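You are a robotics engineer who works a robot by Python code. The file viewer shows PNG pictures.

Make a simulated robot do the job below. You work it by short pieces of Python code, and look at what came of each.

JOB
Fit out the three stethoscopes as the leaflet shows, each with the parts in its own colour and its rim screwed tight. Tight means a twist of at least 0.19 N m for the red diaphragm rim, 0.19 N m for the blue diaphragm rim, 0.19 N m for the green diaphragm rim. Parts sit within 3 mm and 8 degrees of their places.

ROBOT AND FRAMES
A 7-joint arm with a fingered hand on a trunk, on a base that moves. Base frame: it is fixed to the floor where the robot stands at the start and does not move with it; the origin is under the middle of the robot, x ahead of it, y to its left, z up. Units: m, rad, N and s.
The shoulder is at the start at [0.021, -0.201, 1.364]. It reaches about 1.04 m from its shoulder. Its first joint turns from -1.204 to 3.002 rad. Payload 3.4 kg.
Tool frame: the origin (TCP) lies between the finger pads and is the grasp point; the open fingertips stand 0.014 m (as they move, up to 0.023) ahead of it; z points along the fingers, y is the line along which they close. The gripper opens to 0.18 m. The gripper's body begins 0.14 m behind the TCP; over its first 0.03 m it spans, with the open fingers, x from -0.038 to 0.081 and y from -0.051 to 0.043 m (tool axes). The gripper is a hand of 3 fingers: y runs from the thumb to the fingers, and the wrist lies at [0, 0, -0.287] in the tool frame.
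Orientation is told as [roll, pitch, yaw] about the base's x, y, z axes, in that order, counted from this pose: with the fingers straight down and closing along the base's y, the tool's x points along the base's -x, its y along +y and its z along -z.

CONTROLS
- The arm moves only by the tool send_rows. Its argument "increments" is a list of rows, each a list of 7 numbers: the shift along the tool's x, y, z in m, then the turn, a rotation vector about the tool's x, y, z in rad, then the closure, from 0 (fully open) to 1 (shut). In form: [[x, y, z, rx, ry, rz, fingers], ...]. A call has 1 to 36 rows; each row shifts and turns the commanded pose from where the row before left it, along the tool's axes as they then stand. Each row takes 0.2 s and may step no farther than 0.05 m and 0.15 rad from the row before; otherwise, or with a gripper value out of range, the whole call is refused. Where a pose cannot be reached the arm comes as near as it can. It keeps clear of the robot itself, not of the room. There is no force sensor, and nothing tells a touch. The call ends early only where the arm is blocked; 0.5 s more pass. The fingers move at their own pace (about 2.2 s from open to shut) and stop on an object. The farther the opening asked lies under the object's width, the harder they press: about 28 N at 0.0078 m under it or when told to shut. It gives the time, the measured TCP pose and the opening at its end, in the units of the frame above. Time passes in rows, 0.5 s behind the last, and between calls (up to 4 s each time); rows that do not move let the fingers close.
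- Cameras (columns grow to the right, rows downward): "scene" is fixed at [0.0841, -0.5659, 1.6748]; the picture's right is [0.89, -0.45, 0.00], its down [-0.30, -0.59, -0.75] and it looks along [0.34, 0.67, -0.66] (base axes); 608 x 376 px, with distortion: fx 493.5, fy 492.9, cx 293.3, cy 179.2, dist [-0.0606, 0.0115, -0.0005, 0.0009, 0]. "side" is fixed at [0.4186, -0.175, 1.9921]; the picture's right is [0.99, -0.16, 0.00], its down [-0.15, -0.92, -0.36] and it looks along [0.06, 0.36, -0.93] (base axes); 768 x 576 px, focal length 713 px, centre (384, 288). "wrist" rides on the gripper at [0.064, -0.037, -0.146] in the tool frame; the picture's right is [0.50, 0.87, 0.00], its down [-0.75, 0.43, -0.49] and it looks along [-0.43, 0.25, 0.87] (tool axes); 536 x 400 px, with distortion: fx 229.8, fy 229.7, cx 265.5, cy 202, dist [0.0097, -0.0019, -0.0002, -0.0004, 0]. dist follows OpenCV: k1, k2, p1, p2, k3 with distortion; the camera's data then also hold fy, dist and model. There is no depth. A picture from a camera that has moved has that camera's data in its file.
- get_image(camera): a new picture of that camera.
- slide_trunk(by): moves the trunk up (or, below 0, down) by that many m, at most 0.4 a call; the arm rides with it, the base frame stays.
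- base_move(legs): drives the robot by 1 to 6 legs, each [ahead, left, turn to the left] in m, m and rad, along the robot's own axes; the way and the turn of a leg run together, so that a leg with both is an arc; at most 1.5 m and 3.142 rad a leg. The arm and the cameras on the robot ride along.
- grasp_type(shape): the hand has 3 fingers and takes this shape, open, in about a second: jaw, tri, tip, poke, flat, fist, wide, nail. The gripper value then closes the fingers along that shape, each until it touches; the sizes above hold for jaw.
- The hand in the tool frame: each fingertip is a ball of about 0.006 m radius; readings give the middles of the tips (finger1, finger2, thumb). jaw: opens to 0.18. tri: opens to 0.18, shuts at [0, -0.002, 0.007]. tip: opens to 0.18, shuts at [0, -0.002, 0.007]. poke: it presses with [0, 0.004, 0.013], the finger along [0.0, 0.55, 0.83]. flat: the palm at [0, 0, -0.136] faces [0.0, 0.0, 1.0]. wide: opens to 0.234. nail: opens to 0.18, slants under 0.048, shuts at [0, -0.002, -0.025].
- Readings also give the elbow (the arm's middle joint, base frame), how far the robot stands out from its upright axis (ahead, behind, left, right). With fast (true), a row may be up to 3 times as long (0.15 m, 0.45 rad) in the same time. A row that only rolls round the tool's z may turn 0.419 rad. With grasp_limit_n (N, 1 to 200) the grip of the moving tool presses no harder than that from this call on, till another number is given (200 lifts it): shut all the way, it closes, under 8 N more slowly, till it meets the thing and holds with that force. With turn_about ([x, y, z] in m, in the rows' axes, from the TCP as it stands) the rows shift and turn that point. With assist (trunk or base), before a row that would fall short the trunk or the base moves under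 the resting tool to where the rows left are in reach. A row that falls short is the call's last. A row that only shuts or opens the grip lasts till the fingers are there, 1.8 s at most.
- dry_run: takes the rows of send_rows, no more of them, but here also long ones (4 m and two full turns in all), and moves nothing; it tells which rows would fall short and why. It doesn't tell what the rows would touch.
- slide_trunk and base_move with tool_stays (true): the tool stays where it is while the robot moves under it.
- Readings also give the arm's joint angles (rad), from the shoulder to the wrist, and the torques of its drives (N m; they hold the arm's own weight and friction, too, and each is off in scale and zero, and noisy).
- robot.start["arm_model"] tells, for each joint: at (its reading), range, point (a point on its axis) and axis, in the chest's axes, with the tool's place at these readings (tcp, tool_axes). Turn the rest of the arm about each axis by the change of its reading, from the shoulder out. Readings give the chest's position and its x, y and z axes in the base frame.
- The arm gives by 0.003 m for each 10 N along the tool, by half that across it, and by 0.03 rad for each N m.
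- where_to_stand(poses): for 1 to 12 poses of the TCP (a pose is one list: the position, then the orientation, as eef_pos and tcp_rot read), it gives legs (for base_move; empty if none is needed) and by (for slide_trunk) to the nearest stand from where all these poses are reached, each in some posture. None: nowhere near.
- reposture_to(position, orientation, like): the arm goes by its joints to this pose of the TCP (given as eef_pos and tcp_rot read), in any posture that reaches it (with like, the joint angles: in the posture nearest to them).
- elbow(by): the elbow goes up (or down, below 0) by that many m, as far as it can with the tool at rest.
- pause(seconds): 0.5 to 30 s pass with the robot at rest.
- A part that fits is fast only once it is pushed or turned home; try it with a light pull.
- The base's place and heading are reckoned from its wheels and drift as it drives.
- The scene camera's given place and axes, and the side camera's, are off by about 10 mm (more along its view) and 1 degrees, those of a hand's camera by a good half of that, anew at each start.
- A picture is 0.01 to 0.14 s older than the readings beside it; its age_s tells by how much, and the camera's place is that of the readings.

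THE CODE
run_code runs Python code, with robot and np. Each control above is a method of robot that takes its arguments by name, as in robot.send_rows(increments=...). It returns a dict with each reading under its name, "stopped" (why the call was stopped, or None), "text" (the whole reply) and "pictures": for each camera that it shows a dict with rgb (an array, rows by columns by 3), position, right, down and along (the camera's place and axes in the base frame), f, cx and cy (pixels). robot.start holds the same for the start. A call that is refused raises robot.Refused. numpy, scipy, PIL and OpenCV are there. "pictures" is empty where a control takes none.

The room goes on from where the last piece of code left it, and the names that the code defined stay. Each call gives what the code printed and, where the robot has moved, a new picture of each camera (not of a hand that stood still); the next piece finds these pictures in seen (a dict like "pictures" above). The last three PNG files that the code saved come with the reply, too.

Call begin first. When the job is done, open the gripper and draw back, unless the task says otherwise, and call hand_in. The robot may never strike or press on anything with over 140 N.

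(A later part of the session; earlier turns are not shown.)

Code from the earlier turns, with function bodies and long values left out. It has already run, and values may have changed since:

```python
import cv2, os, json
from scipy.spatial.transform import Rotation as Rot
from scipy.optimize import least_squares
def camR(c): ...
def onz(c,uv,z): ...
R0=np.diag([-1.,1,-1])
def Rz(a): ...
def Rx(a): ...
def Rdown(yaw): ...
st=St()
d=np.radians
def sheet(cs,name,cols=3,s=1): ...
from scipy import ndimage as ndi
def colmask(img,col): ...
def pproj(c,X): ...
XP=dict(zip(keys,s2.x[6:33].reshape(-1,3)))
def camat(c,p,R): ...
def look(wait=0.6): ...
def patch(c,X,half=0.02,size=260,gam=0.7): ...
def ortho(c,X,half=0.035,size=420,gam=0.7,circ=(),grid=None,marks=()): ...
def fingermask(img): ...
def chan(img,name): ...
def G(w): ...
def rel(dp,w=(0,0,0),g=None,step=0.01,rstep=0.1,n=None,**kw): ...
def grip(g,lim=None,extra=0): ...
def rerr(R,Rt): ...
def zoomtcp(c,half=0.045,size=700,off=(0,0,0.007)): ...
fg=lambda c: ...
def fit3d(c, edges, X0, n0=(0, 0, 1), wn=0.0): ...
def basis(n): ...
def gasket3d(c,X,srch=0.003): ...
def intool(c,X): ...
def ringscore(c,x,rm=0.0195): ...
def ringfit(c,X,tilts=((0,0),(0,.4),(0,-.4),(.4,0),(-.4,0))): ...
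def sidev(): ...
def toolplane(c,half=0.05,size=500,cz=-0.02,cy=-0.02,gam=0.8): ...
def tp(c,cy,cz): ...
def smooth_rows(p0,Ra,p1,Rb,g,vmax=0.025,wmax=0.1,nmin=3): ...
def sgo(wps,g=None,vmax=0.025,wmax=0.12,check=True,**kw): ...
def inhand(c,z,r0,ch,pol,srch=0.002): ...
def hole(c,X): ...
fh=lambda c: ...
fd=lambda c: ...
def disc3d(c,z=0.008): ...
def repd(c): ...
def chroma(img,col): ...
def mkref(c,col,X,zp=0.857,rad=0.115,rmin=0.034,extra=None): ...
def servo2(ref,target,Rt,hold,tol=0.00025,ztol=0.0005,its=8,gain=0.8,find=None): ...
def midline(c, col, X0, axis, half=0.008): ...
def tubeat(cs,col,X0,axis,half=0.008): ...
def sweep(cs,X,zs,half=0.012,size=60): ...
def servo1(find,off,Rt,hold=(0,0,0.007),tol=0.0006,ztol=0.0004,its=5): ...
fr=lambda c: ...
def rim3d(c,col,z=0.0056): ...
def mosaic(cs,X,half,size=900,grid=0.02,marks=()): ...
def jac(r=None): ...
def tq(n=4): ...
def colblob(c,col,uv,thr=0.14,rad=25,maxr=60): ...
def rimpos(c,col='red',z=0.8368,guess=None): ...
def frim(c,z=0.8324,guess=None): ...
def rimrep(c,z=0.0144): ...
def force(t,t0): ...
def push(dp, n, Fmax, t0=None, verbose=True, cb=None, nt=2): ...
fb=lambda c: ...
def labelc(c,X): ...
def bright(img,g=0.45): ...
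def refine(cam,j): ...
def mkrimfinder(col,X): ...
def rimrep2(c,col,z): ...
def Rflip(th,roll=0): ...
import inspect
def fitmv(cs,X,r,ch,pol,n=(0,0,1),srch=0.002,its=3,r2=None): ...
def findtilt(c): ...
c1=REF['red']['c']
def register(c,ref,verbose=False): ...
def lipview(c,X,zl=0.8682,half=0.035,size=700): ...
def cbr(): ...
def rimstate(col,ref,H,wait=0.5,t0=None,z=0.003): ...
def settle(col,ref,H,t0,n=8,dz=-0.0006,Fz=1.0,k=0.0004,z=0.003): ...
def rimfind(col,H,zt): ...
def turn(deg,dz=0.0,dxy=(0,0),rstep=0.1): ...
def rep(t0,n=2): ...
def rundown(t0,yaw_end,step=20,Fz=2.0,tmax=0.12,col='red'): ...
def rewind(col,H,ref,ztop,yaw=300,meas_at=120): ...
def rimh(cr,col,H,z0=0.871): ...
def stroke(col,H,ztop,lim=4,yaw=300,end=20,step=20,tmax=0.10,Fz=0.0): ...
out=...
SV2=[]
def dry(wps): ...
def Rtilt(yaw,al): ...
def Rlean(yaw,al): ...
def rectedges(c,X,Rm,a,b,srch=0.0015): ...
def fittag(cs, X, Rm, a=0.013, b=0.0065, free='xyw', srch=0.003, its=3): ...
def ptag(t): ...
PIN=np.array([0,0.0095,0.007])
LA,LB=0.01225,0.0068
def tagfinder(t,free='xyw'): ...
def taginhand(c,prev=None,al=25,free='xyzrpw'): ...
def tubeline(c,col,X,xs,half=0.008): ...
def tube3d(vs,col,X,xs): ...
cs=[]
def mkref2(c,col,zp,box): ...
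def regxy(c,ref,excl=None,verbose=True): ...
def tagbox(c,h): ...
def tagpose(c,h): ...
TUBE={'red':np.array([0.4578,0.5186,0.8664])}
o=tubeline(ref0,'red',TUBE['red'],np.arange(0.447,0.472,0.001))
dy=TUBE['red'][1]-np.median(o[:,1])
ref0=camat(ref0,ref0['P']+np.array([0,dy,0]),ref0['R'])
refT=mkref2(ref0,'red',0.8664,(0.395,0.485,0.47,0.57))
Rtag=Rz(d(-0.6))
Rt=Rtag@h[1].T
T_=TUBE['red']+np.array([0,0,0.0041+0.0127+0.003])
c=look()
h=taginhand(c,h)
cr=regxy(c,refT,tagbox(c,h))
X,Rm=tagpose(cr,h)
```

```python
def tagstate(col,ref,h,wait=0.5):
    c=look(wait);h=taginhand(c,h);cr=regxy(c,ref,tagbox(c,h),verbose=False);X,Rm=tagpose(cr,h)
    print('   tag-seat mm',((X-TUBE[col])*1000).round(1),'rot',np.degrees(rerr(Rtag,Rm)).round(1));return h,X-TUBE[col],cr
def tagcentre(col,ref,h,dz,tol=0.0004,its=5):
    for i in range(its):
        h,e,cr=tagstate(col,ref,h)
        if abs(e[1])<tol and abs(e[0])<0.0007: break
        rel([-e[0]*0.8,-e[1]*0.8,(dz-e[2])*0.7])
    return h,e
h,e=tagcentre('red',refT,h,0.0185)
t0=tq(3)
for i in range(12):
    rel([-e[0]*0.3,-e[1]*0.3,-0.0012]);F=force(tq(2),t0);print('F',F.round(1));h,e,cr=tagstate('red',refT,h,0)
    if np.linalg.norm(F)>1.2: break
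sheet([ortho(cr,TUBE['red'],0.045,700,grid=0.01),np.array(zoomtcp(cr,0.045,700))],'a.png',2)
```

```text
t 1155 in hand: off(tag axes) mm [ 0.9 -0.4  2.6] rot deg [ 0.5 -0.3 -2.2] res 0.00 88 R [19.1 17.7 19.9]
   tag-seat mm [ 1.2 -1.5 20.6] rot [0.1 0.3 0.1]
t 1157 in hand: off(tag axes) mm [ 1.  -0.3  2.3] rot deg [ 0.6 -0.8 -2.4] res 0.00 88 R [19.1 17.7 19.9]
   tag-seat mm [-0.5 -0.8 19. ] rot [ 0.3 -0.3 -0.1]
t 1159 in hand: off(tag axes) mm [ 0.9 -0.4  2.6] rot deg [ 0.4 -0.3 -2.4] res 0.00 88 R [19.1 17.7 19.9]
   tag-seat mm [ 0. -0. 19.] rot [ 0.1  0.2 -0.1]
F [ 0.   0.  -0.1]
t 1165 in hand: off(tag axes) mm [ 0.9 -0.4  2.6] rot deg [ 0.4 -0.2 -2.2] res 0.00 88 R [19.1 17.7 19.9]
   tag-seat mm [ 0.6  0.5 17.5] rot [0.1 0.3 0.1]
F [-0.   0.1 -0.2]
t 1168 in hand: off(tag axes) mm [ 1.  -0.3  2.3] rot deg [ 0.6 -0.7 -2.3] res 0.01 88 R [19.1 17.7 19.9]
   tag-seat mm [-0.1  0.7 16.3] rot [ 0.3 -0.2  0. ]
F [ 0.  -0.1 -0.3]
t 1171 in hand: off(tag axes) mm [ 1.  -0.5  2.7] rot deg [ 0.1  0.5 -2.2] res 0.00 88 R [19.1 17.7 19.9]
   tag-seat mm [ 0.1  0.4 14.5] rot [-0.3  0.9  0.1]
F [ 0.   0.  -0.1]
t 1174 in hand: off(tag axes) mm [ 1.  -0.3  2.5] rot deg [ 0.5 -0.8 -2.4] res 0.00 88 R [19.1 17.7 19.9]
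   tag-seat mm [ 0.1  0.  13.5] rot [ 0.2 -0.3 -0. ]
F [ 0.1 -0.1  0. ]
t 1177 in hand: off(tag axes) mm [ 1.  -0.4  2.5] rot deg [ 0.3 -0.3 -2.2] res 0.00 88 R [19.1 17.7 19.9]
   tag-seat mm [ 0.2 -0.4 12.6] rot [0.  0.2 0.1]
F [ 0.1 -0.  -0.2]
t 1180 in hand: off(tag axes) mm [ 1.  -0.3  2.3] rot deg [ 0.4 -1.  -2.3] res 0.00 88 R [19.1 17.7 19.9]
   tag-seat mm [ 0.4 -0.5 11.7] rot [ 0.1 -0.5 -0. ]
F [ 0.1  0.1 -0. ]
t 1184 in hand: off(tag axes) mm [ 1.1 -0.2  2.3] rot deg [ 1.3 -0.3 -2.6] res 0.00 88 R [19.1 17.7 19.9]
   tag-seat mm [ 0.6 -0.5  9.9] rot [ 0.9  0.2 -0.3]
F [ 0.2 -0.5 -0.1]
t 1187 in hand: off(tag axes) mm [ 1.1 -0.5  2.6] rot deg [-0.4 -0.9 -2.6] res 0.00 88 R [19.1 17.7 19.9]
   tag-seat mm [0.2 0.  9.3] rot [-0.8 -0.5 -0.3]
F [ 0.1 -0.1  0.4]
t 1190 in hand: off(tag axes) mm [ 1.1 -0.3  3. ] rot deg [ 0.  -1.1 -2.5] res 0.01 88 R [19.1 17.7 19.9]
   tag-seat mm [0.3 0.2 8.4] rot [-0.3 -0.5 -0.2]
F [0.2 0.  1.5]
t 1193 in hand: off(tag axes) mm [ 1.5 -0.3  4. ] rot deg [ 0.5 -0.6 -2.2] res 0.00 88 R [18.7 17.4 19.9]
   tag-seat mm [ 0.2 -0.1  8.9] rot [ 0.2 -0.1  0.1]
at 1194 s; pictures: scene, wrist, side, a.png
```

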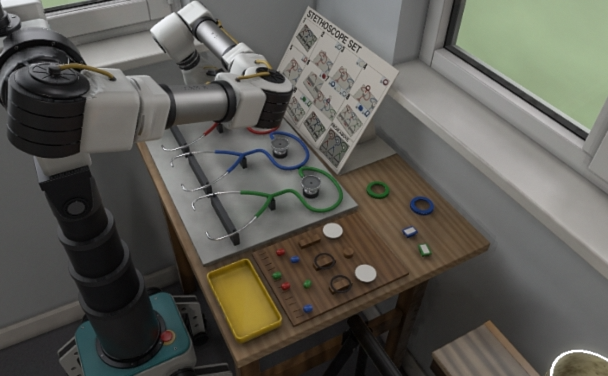

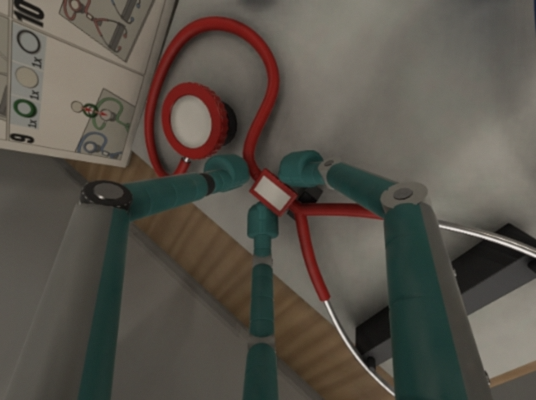

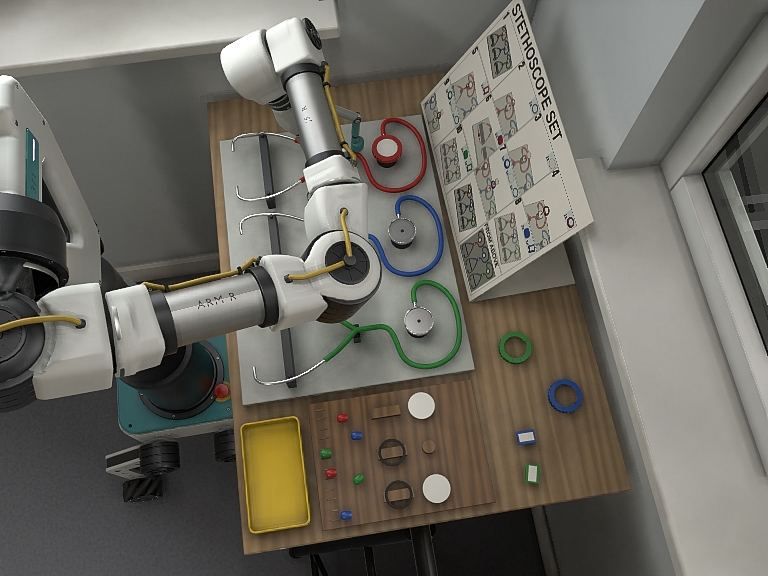

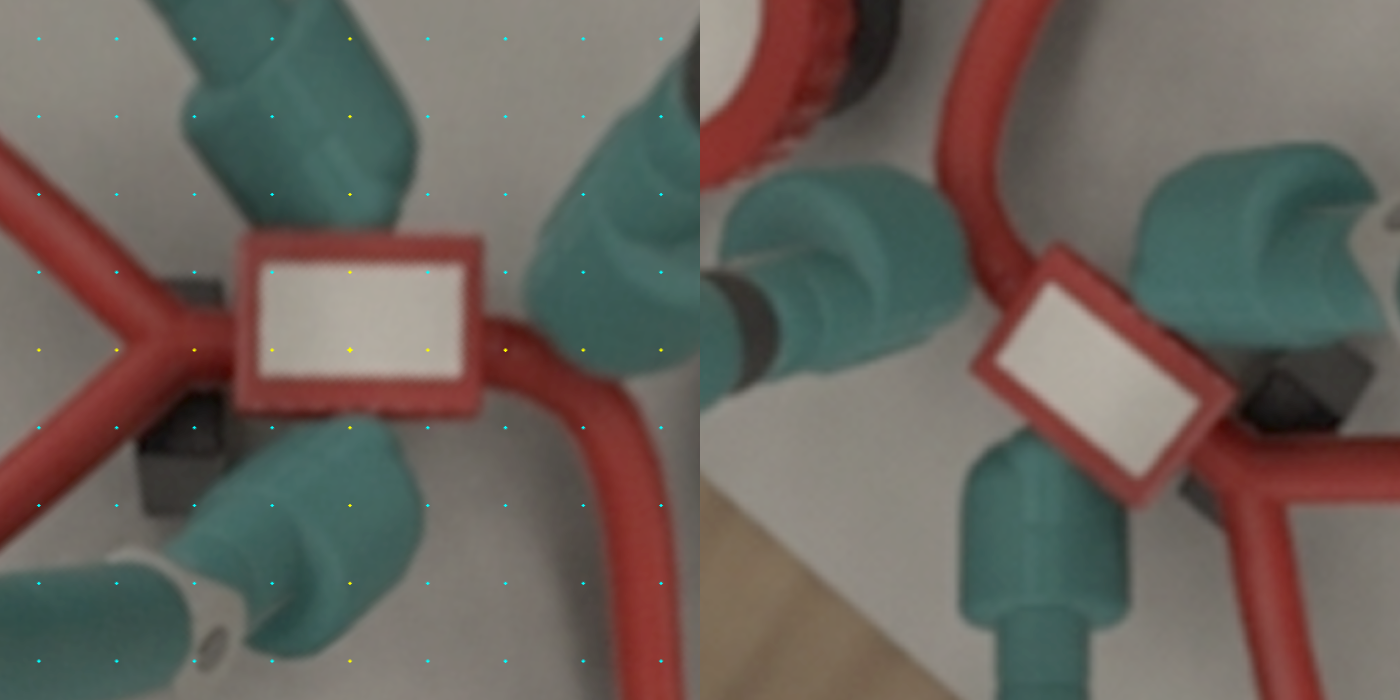

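```python
rel([0,0,0.0008])
grip(G(0.034),extra=1)
h,e,cr=tagstate('red',refT,h)
rel([0,0,0.012],step=0.003)
def tagworld(vs,col,free='xyzrpw',dz=0.008):
    t=fittag(vs,TUBE[col]+np.array([0,0,dz]),Rtag,LA,LB,free=free);print('tag-seat mm',((t['X']-TUBE[col])*1000).round(1),'rot',np.degrees(rerr(Rtag,t['R'])).round(1),'res %.2f'%(t['res']*1e3),t['n']);return t
sgo([(TUBE['red']+np.array([0,0,0.034]),Rdown(d(90)))],vmax=0.01,wmax=0.08)
c=look();cr=regxy(c,refT,tagbox(dict(P=TUBE['red']+np.array([0,0,0.008]),R=np.eye(3)),(np.zeros(3),Rtag)));t=tagworld([cr],'red')
sheet([ortho(cr,TUBE['red']+np.array([0,0,0.008]),0.045,700,grid=0.01),np.array(zoomtcp(cr,0.045,700))],'a.png',2)
```

```text
t 1198 in hand: off(tag axes) mm [ 1.4 -0.2  4.6] rot deg [-3.  -0.2 -2.1] res 0.01 88 R [23.3 23.4 23.9]
   tag-seat mm [0.1 0.  9.1] rot [-3.3  0.2  0.2]
 regxy [ 0.87  0.05  0.01 -0.  ] 287 0.66
tag-seat mm [-0.4  1.   7.1] rot [-2.9  0.9  0.3] res 0.00 88
at 1202 s; pictures: scene, wrist, side, a.png
```

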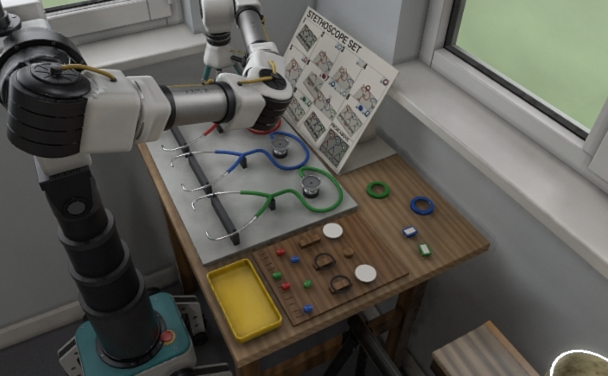

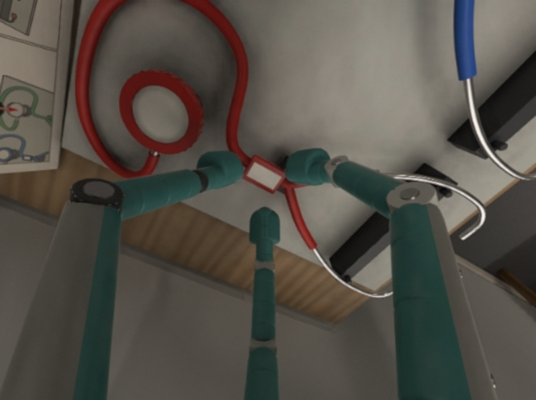

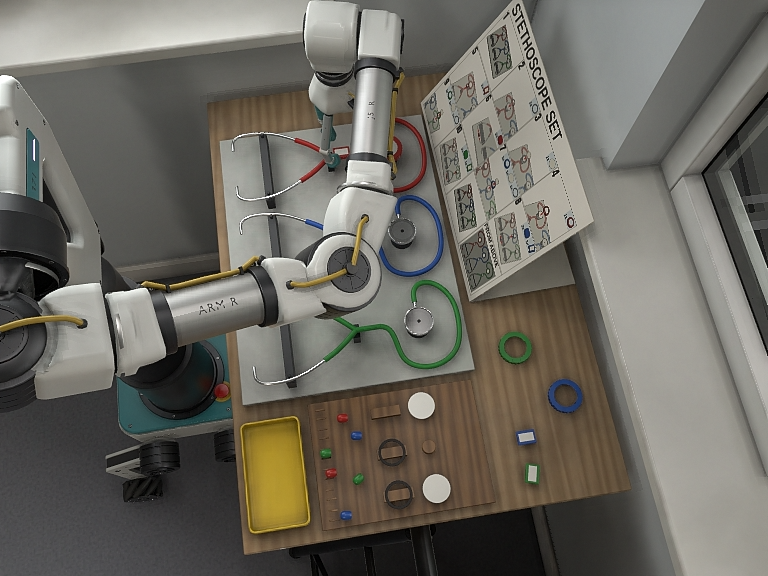

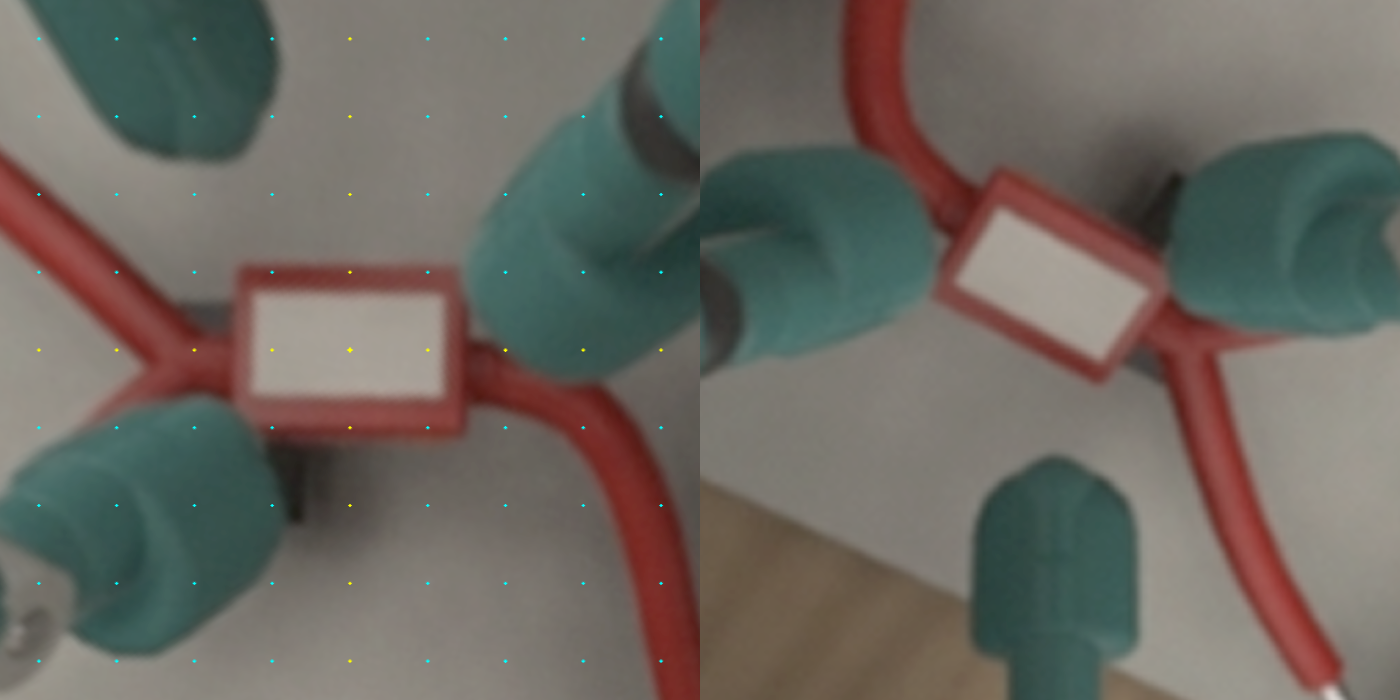

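```python
grip(G(0.005),lim=5,extra=1)
c=look();print(c['tips'],c['P'])
Rt=Rdown(d(90))
P1=TUBE['red']+np.array([0,0.0002,0.008+0.0148+0.003])
sgo([(P1,Rt)],vmax=0.006)
c=look();cr=regxy(c,refT,tagbox(dict(P=TUBE['red']+np.array([0,0,0.008]),R=np.eye(3)),(np.zeros(3),Rtag)));print((cr['P']-P1)*1000)
rel(np.r_[(P1-cr['P'])[:2],0])
hit,t0,F=push([0,0,-0.0007],16,12.0)
c=look();print(c['tips'])
sheet([np.array(zoomtcp(c,0.045,700))],'a.png',1)
```

```text
[[ 0.0086  0.0044  0.0068]
 [-0.008   0.0036  0.0074]
 [-0.0005 -0.0092  0.007 ]] [0.4566 0.5195 0.9006]
 regxy [ 0.52 -0.73 -0.02  0.01] 241 1.18
[ 0.8385 -0.3466 -0.6118]
0 P [0.458  0.5198 0.8908] F [-0.   0.1 -0.2] t7 0.15 
1 P [0.458  0.5198 0.8909] F [-0.   0.   0.1] t7 0.15 
2 P [0.4585 0.5194 0.8897] F [-0.   0.1  0.1] t7 0.14 
3 P [0.4574 0.5198 0.8897] F [ 0.5 -0.4  1.9] t7 0.15 
4 P [0.4577 0.5201 0.8899] F [-0.3 -1.   4.6] t7 0.16 
5 P [0.4563 0.5199 0.8912] F [-0.2 -0.8  5.2] t7 0.11 
6 P [0.4581 0.5208 0.8907] F [0.2 0.5 5. ] t7 0.13 
7 P [0.4584 0.5208 0.8908] F [ 0.3 -0.1  7.2] t7 0.14 
8 P [0.4574 0.5216 0.8898] F [ 0.1 -0.3  8.7] t7 0.14 
9 P [0.4574 0.5217 0.8899] F [ 0.3 -0.8 11.1] t7 0.17 
10 P [0.4574 0.5217 0.8899] F [ 0.3 -1.  13. ] t7 0.15 
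[[ 0.0056  0.0026  0.0068]
 [-0.0054  0.0031  0.0067]
 [ 0.0001 -0.0076  0.0064]]
at 1226 s; pictures: scene, wrist, side, a.png
```

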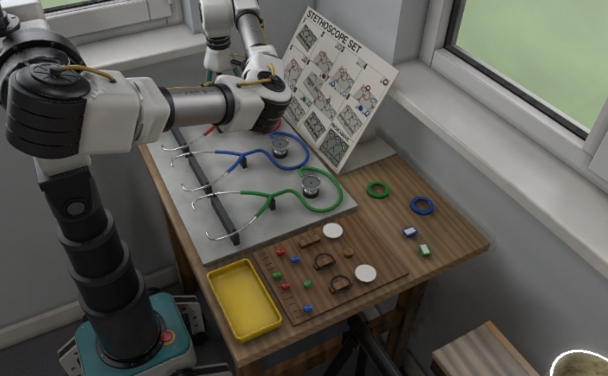

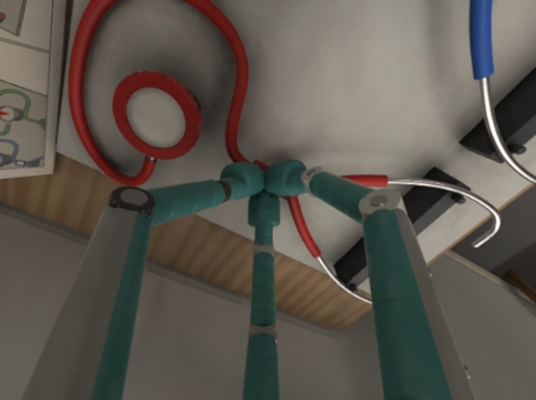

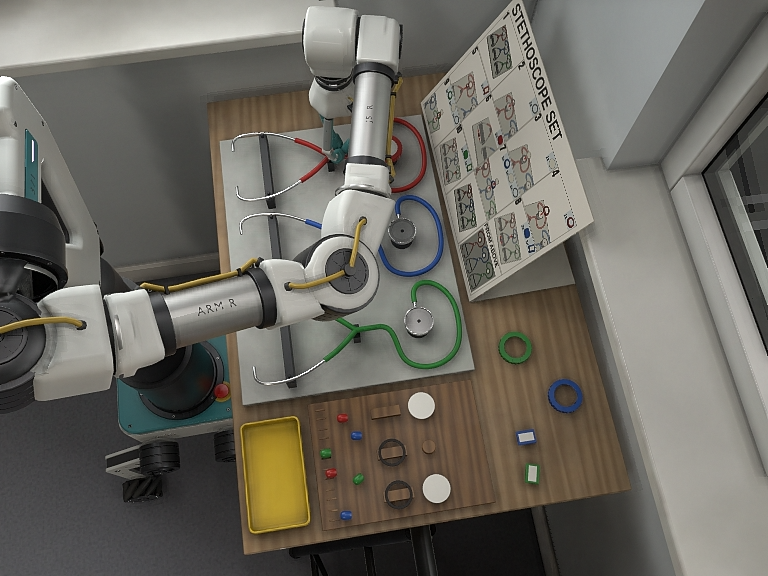

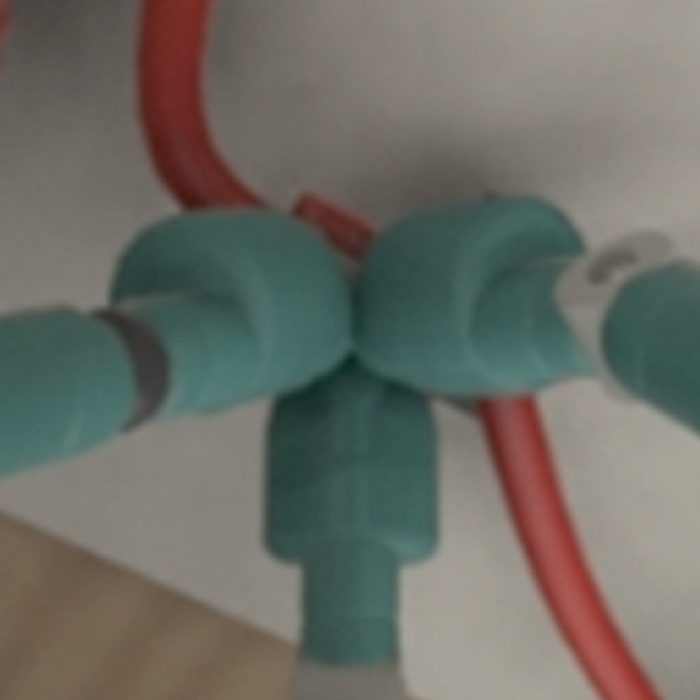

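```python
rel([0,0,0.016],step=0.002)
grip(G(0.062),extra=1)
vs=[]
for yw in (90,150,210,270):
    sgo([(TUBE['red']+np.array([0,0,0.032]),Rdown(d(yw)))],wmax=0.25);c=look();vs.append(c)
    t=tagworld([c],'red')
t=tagworld(vs,'red')
sheet([ortho(c,TUBE['red']+np.array([0,0,0.008]),0.035,450,grid=0.01) for c in vs],'a.png',4)
```

```text
tag-seat mm [-1.5  0.8  8.5] rot [-1.1  0.4  0.2] res 0.01 88
tag-seat mm [-1.8  0.7  5.5] rot [ 0.9  3.  -0.2] res 0.01 88
tag-seat mm [-1.1 -0.1  8.7] rot [-0.2  0.5 -0.2] res 0.01 88
tag-seat mm [ 0.3 -0.3  8.7] rot [ 0.6 -0.8  0.2] res 0.01 88
tag-seat mm [-0.4  0.3  9.8] rot [-0.4  0.1 -0. ] res 0.18 352
at 1239 s; pictures: scene, wrist, side, a.png
```

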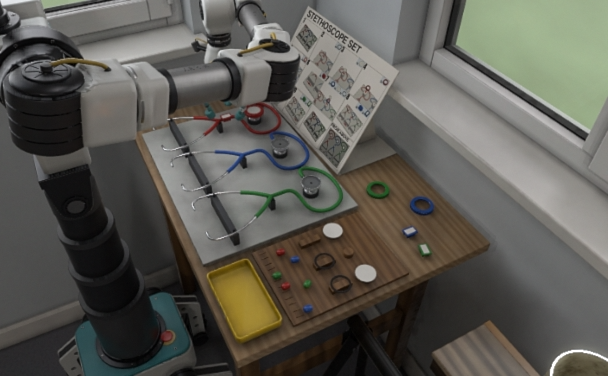

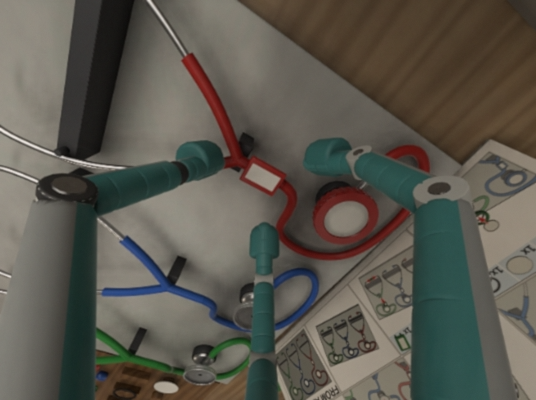

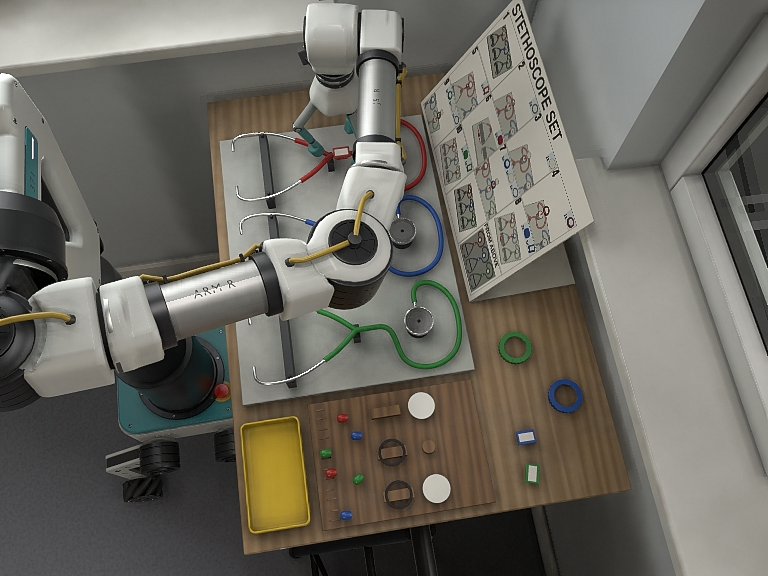

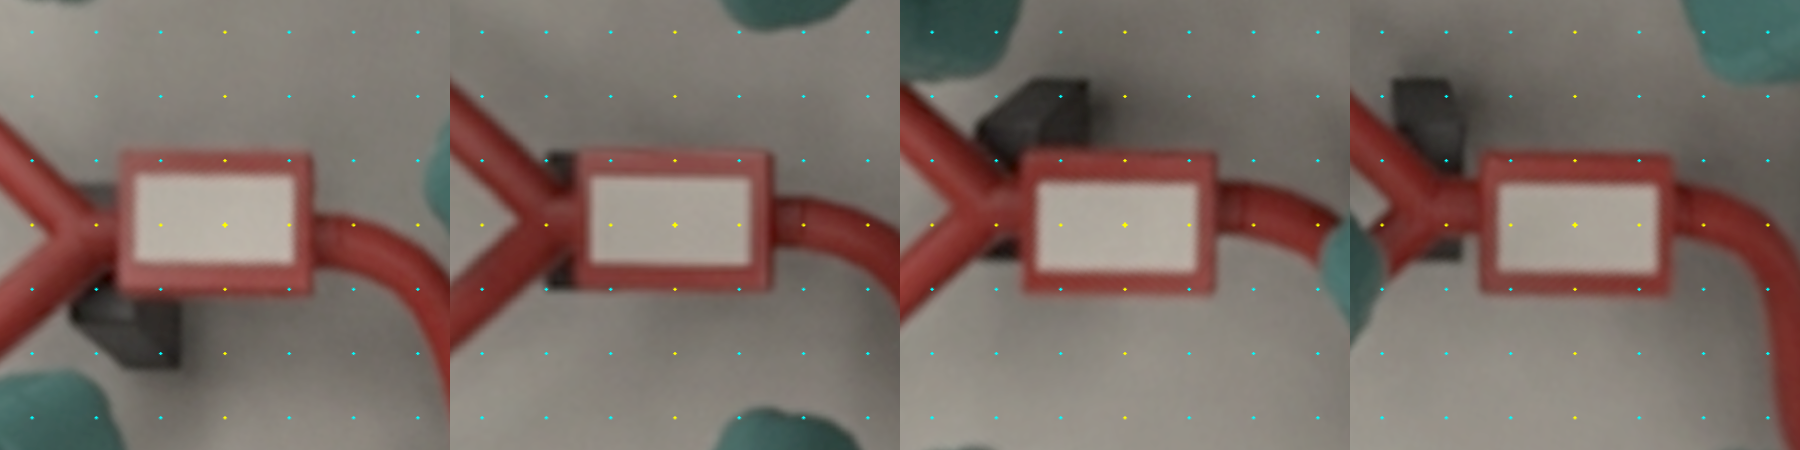

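```python
def pulltag(col,t):
    sgo([(TUBE[col]+np.array([0,0,0.034]),Rdown(d(150))),(TUBE[col]+np.array([0,0,0.036]),Rdown(d(90)))],wmax=0.25)
    grip(G(0.036))
    Rt=Rtilt(89.4,25);tt=dict(X=t['X'],R=t['R'])
    sgo([(t['X']+np.array([0,0,0.012])-Rt@PIN,Rt)],vmax=0.01,wmax=0.1)
    c,e=servo1(tagfinder(tt),[0,0,0.004],Rt,hold=PIN,tol=0.0006,ztol=0.001)
    hit,t0,F=push([0,0,-0.002],3,1.0)
    grip(G(0.020),lim=3,extra=2)
    h=taginhand(look());t0=tq(3)
    for i in range(5):
        rel([0,0,0.0006]);F=force(tq(2),t0);c=look(0);h=taginhand(c,h);print('F',F.round(1),'tag z',tagpose(c,h)[0][2].round(4))
        if F[2]<-1.8: break
    rel([0,0,-0.0006*(i+1)])
    return F
cs=[]
F=pulltag('red',t)
sheet([np.array(zoomtcp(c,0.035,450)) for c in (cs[0],cs[-1])],'a.png',2)
```

```text
tag [0.4573 0.5184 0.8762] ang -0.6 n [0.001 0.007 1.   ] a,b 12.25 6.79 res 0.00 88
servo err mm [-0.77 -1.01 -9.19] rot [ 0.0041 -0.0032 -0.0015]
  tag [0.4567 0.5181 0.8762] ang -0.5 n [0.001 0.007 1.   ] a,b 12.24 6.79 res 0.08 88
servo err mm [-0.51 -0.41  1.01] rot [ 0.0037 -0.0042 -0.0023]
  tag [0.4563 0.5183 0.8762] ang -0.5 n [0.001 0.007 1.   ] a,b 12.24 6.79 res 0.05 88
servo err mm [-0.54 -0.33  0.76] rot [ 0.0037 -0.004  -0.0023]
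  tag [0.4568 0.519  0.8762] ang -0.4 n [0.001 0.007 1.   ] a,b 12.25 6.79 res 0.01 88
servo err mm [ 0.15 -0.21 -1.09] rot [ 0.0042 -0.0033 -0.0023]
  tag [0.4565 0.519  0.8762] ang -0.7 n [0.001 0.007 1.   ] a,b 12.25 6.80 res 0.00 88
servo err mm [0.38 0.69 0.1 ] rot [ 0.0038 -0.0032 -0.0013]
0 P [0.4633 0.5184 0.8892] F [ 0.1 -0.  -0.2] t7 0.14 
1 P [0.4633 0.5183 0.8862] F [ 0.1  0.1 -0.2] t7 0.14 
2 P [0.4626 0.5173 0.8843] F [0.  0.1 0. ] t7 0.12 
t 1260 in hand: off(tag axes) mm [0.2 0.4 0.9] rot deg [-0.5 -0.3 -0.1] res 0.00 88 R [17.8 18.3 16. ]
t 1263 in hand: off(tag axes) mm [0.2 0.3 1.2] rot deg [-0.4 -0.6 -0.3] res 0.00 88 R [16.8 17.6 16. ]
F [ 0.1  0.1 -0.3] tag z 0.8753
t 1264 in hand: off(tag axes) mm [0.1 0.4 0.3] rot deg [-0.5 -1.4 -0.5] res 0.00 88 R [17.4 17.3 16. ]
F [ 0.3 -0.2 -1.9] tag z 0.875
at 1265 s; pictures: scene, wrist, side, a.png
```

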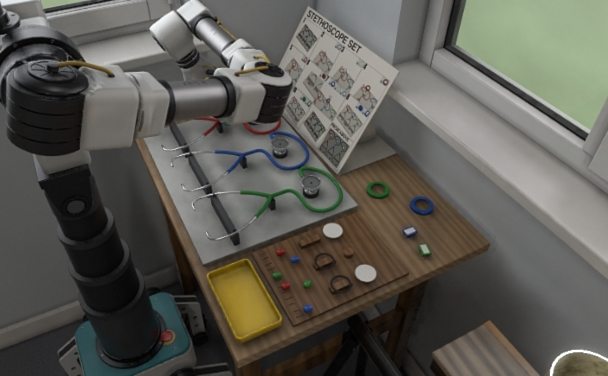

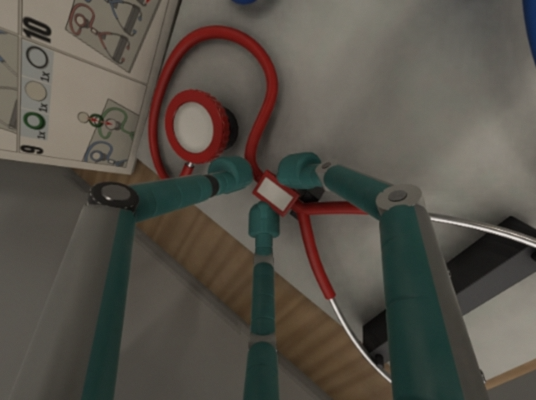

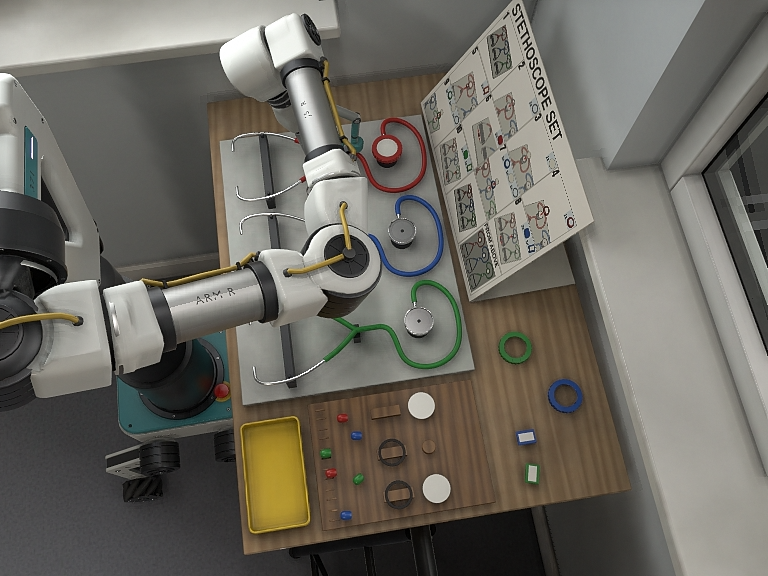

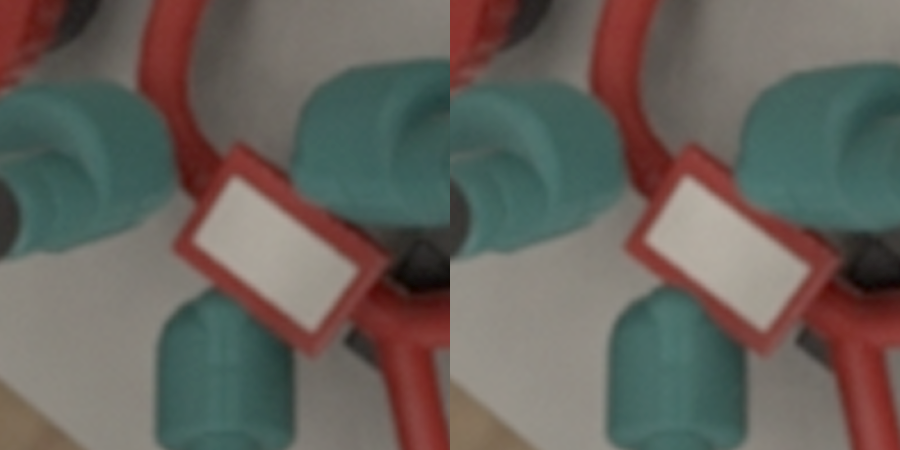

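```python
grip(G(0.036),extra=1)
rel([0,0,0.015],step=0.003)
sgo([(TUBE['red']+np.array([0,0,0.05]),Rdown(d(100)))],vmax=0.015)
c=look();t=tagworld([c],'red')
grip(G(0.07))
sgo([(np.array([0.42,0.25,0.93]),Rdown(d(110))),(np.array([0.385,0.02,0.90]),Rdown(d(120)))],vmax=0.035)
XV=[]
for yw in (120,180,240):
    sgo([(np.array([0.378,0.0,0.868]),Rdown(d(yw)))],wmax=0.25);XV.append(look());print(XV[-1]['q'])
for yw in (150,60,0):
    sgo([(np.array([0.378,-0.03,0.868]),Rdown(d(yw)))],wmax=0.25);XV.append(look());print(XV[-1]['q'])
print(XP)
sheet([ortho(c,[0.378,-0.025,0.834],0.095,600,grid=None) for c in XV],'a.png',3)
```

```text
tag-seat mm [-1.6  0.3  7.3] rot [0.4 1.9 0.3] res 0.00 88
[ 1.014  1.312 -1.299  2.14  -1.855  1.408  0.311]
[ 1.114  1.321 -1.401  2.145 -1.833  1.396 -0.728]
[ 1.117  1.321 -1.401  2.15  -1.833  1.396 -1.77 ]
Traceback (most recent call last):
  File "code130", line 11, in <module>
    sgo([(np.array([0.378,-0.03,0.868]),Rdown(d(yw)))],wmax=0.25);XV.append(look());print(XV[-1]['q'])
    ~~~^^^^^^^^^^^^^^^^^^^^^^^^^^^^^^^^^^^^^^^^^^^^^^^^^^^^^^^^^^
  File "code41", line 16, in sgo
    p,R=meas();r=send(smooth_rows(p,R,p1,R1,g,vmax,wmax),**kw)
                 ~~~~^^^^^^^^^^^^^^^^^^^^^^^^^^^^^^^^^^^^^^^^^
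  File "code9", line 6, in send
    r=robot.send_rows(increments=rows[i:i+36],**kw); st.r=r
Refused: row 3 steps farther than a row can; nothing moved
at 1284 s; pictures: scene, wrist, side
```

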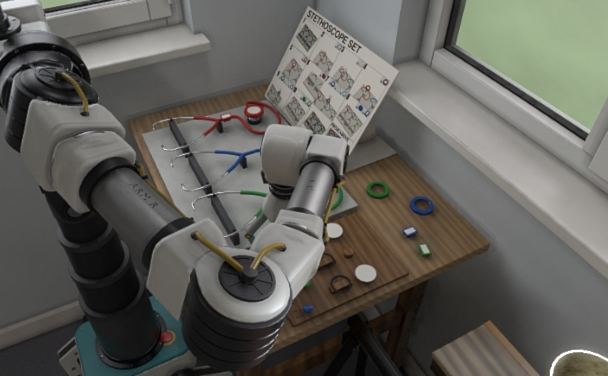

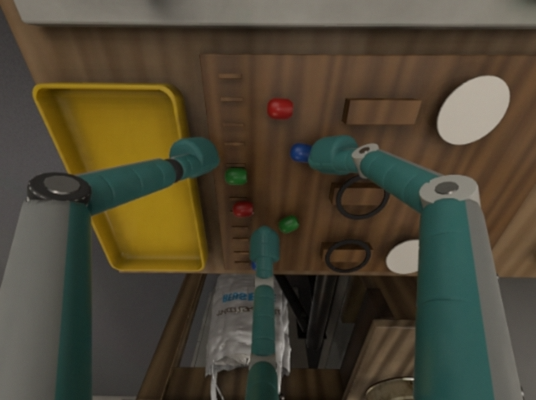

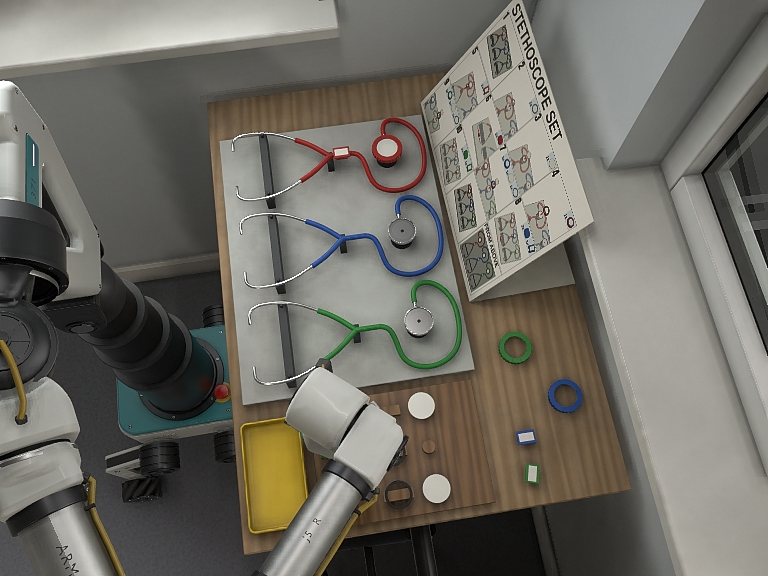

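```python
_sgo=sgo
def sgo(wps,g=None,vmax=0.025,wmax=0.12,check=True,**kw): return _sgo(wps,g,vmax,min(wmax,0.14),check,**kw)
for yw in (150,60,0):
    sgo([(np.array([0.378,-0.03,0.868]),Rdown(d(yw)))],wmax=0.14);XV.append(look());print(XV[-1]['q'])
print(XP)
sheet([ortho(c,[0.378,-0.025,0.834],0.095,600,grid=None) for c in XV],'a.png',3)
```

```text
[ 1.1    1.393 -1.384  2.128 -1.812  1.365 -0.291]
[ 1.077  1.393 -1.361  2.126 -1.812  1.37   1.278]
[ 1.021  1.389 -1.297  2.124 -1.81   1.384  2.323]
{'d1': array([0.5194, 0.0462, 0.8406]), 'd2': array([ 0.5187, -0.0199,  0.8406]), 'd3': array([ 0.5181, -0.086 ,  0.8406]), 'r1': array([0.3884, 0.0485, 0.8335]), 'b1': array([0.4067, 0.0167, 0.834 ]), 'g1': array([ 0.3539, -0.003 ,  0.8343]), 'r2': array([ 0.3578, -0.035 ,  0.8337]), 'g2': array([ 0.3993, -0.0513,  0.834 ]), 'b2': array([ 0.3719, -0.1019,  0.8338])}
at 1296 s; pictures: scene, wrist, side, a.png
```

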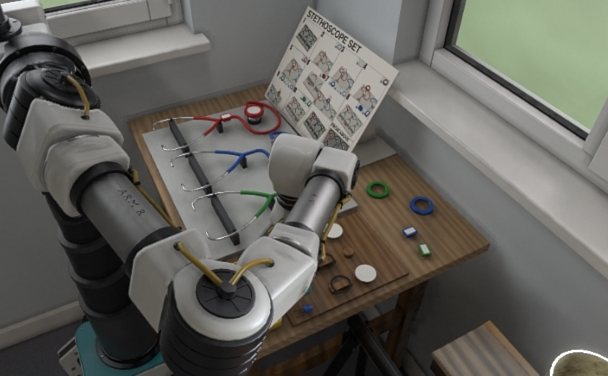

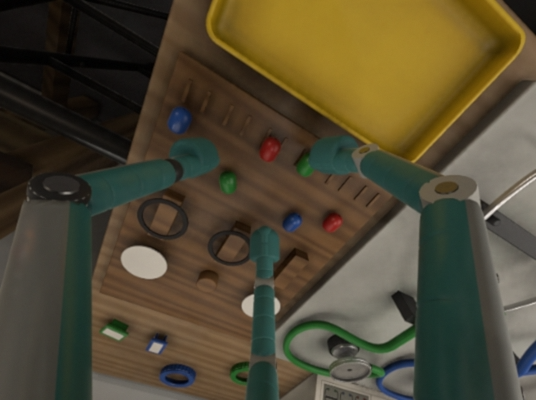

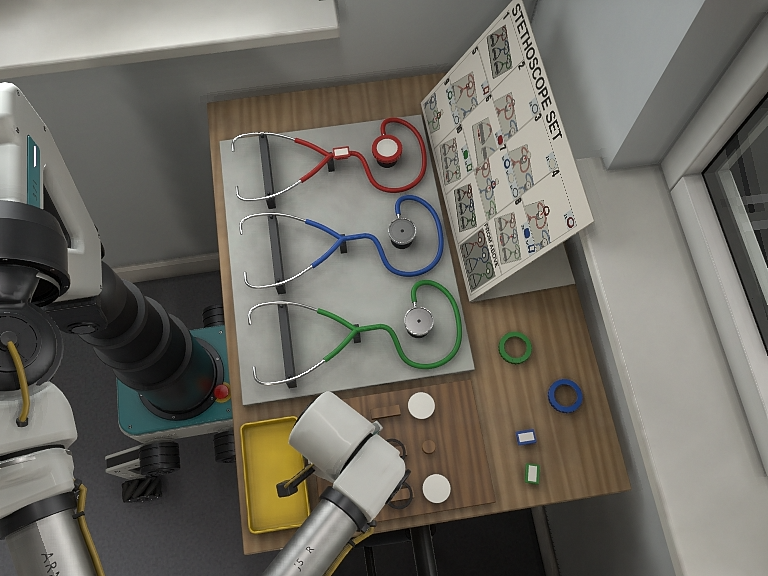

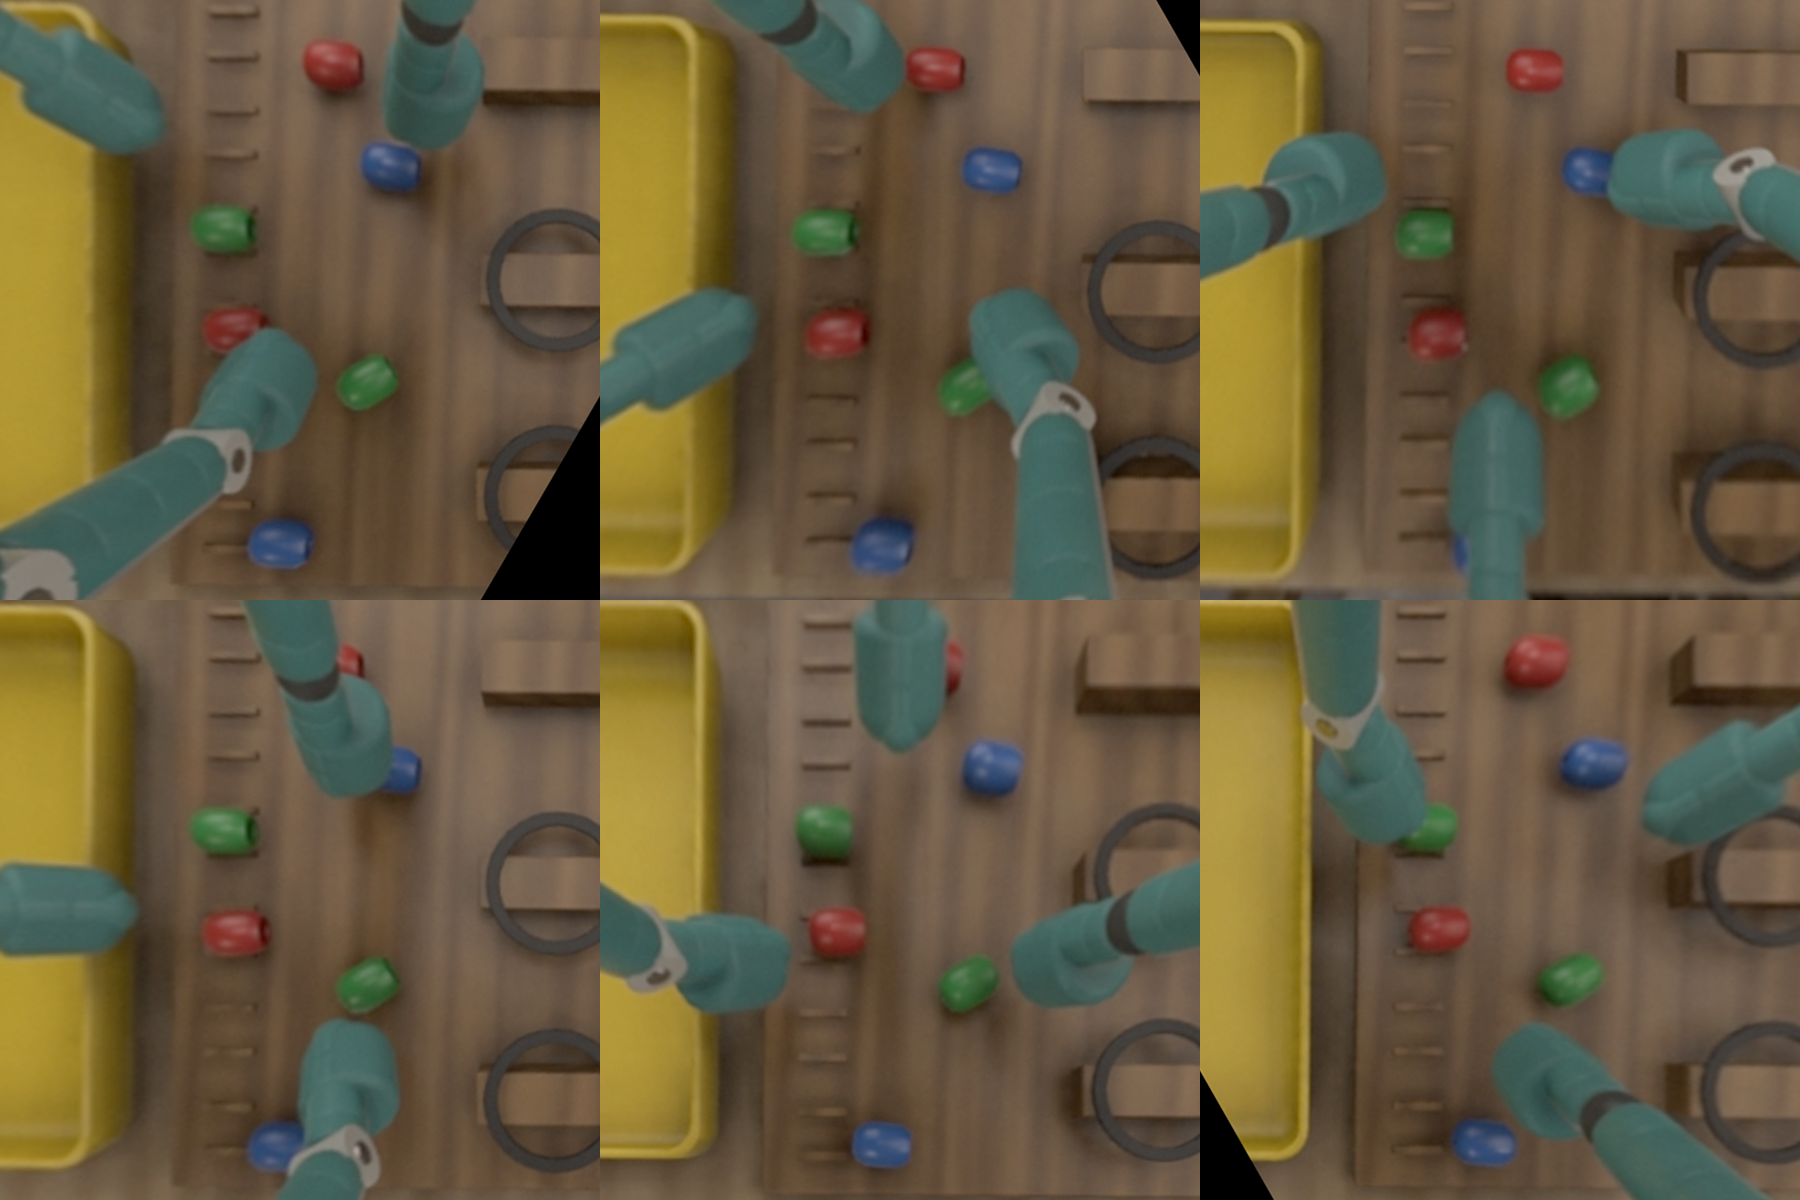

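```python
ims=[]
for k,idx in (('r1',(0,1,2,5)),('r2',(1,3,4,5)),('g1',(0,1,2,3))):
    for i in idx: ims.append(np.array(patch(XV[i],XP[k],0.014,400)))
ims=[(255*(im/255.)**0.7).astype(np.uint8) for im in ims]
sheet(ims,'a.png',4)
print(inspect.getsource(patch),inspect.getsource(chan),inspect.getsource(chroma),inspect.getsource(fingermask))
```

```text
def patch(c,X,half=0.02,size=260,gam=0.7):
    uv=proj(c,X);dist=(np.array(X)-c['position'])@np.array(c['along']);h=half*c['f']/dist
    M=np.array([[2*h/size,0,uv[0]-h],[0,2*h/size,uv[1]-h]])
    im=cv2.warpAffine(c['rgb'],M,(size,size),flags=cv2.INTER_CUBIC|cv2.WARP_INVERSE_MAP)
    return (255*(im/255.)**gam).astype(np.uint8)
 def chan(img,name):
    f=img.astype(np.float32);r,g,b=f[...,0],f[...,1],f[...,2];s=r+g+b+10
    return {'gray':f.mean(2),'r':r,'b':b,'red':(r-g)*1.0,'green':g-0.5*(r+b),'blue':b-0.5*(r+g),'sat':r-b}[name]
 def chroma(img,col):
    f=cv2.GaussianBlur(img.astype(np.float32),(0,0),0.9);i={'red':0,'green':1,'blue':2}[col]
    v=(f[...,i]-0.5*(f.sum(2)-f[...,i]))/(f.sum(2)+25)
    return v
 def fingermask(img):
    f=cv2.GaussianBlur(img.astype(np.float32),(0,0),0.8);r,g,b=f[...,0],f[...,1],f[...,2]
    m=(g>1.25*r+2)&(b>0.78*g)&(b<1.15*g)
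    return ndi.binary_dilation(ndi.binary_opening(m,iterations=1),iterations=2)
at 1296 s; pictures: a.png
```

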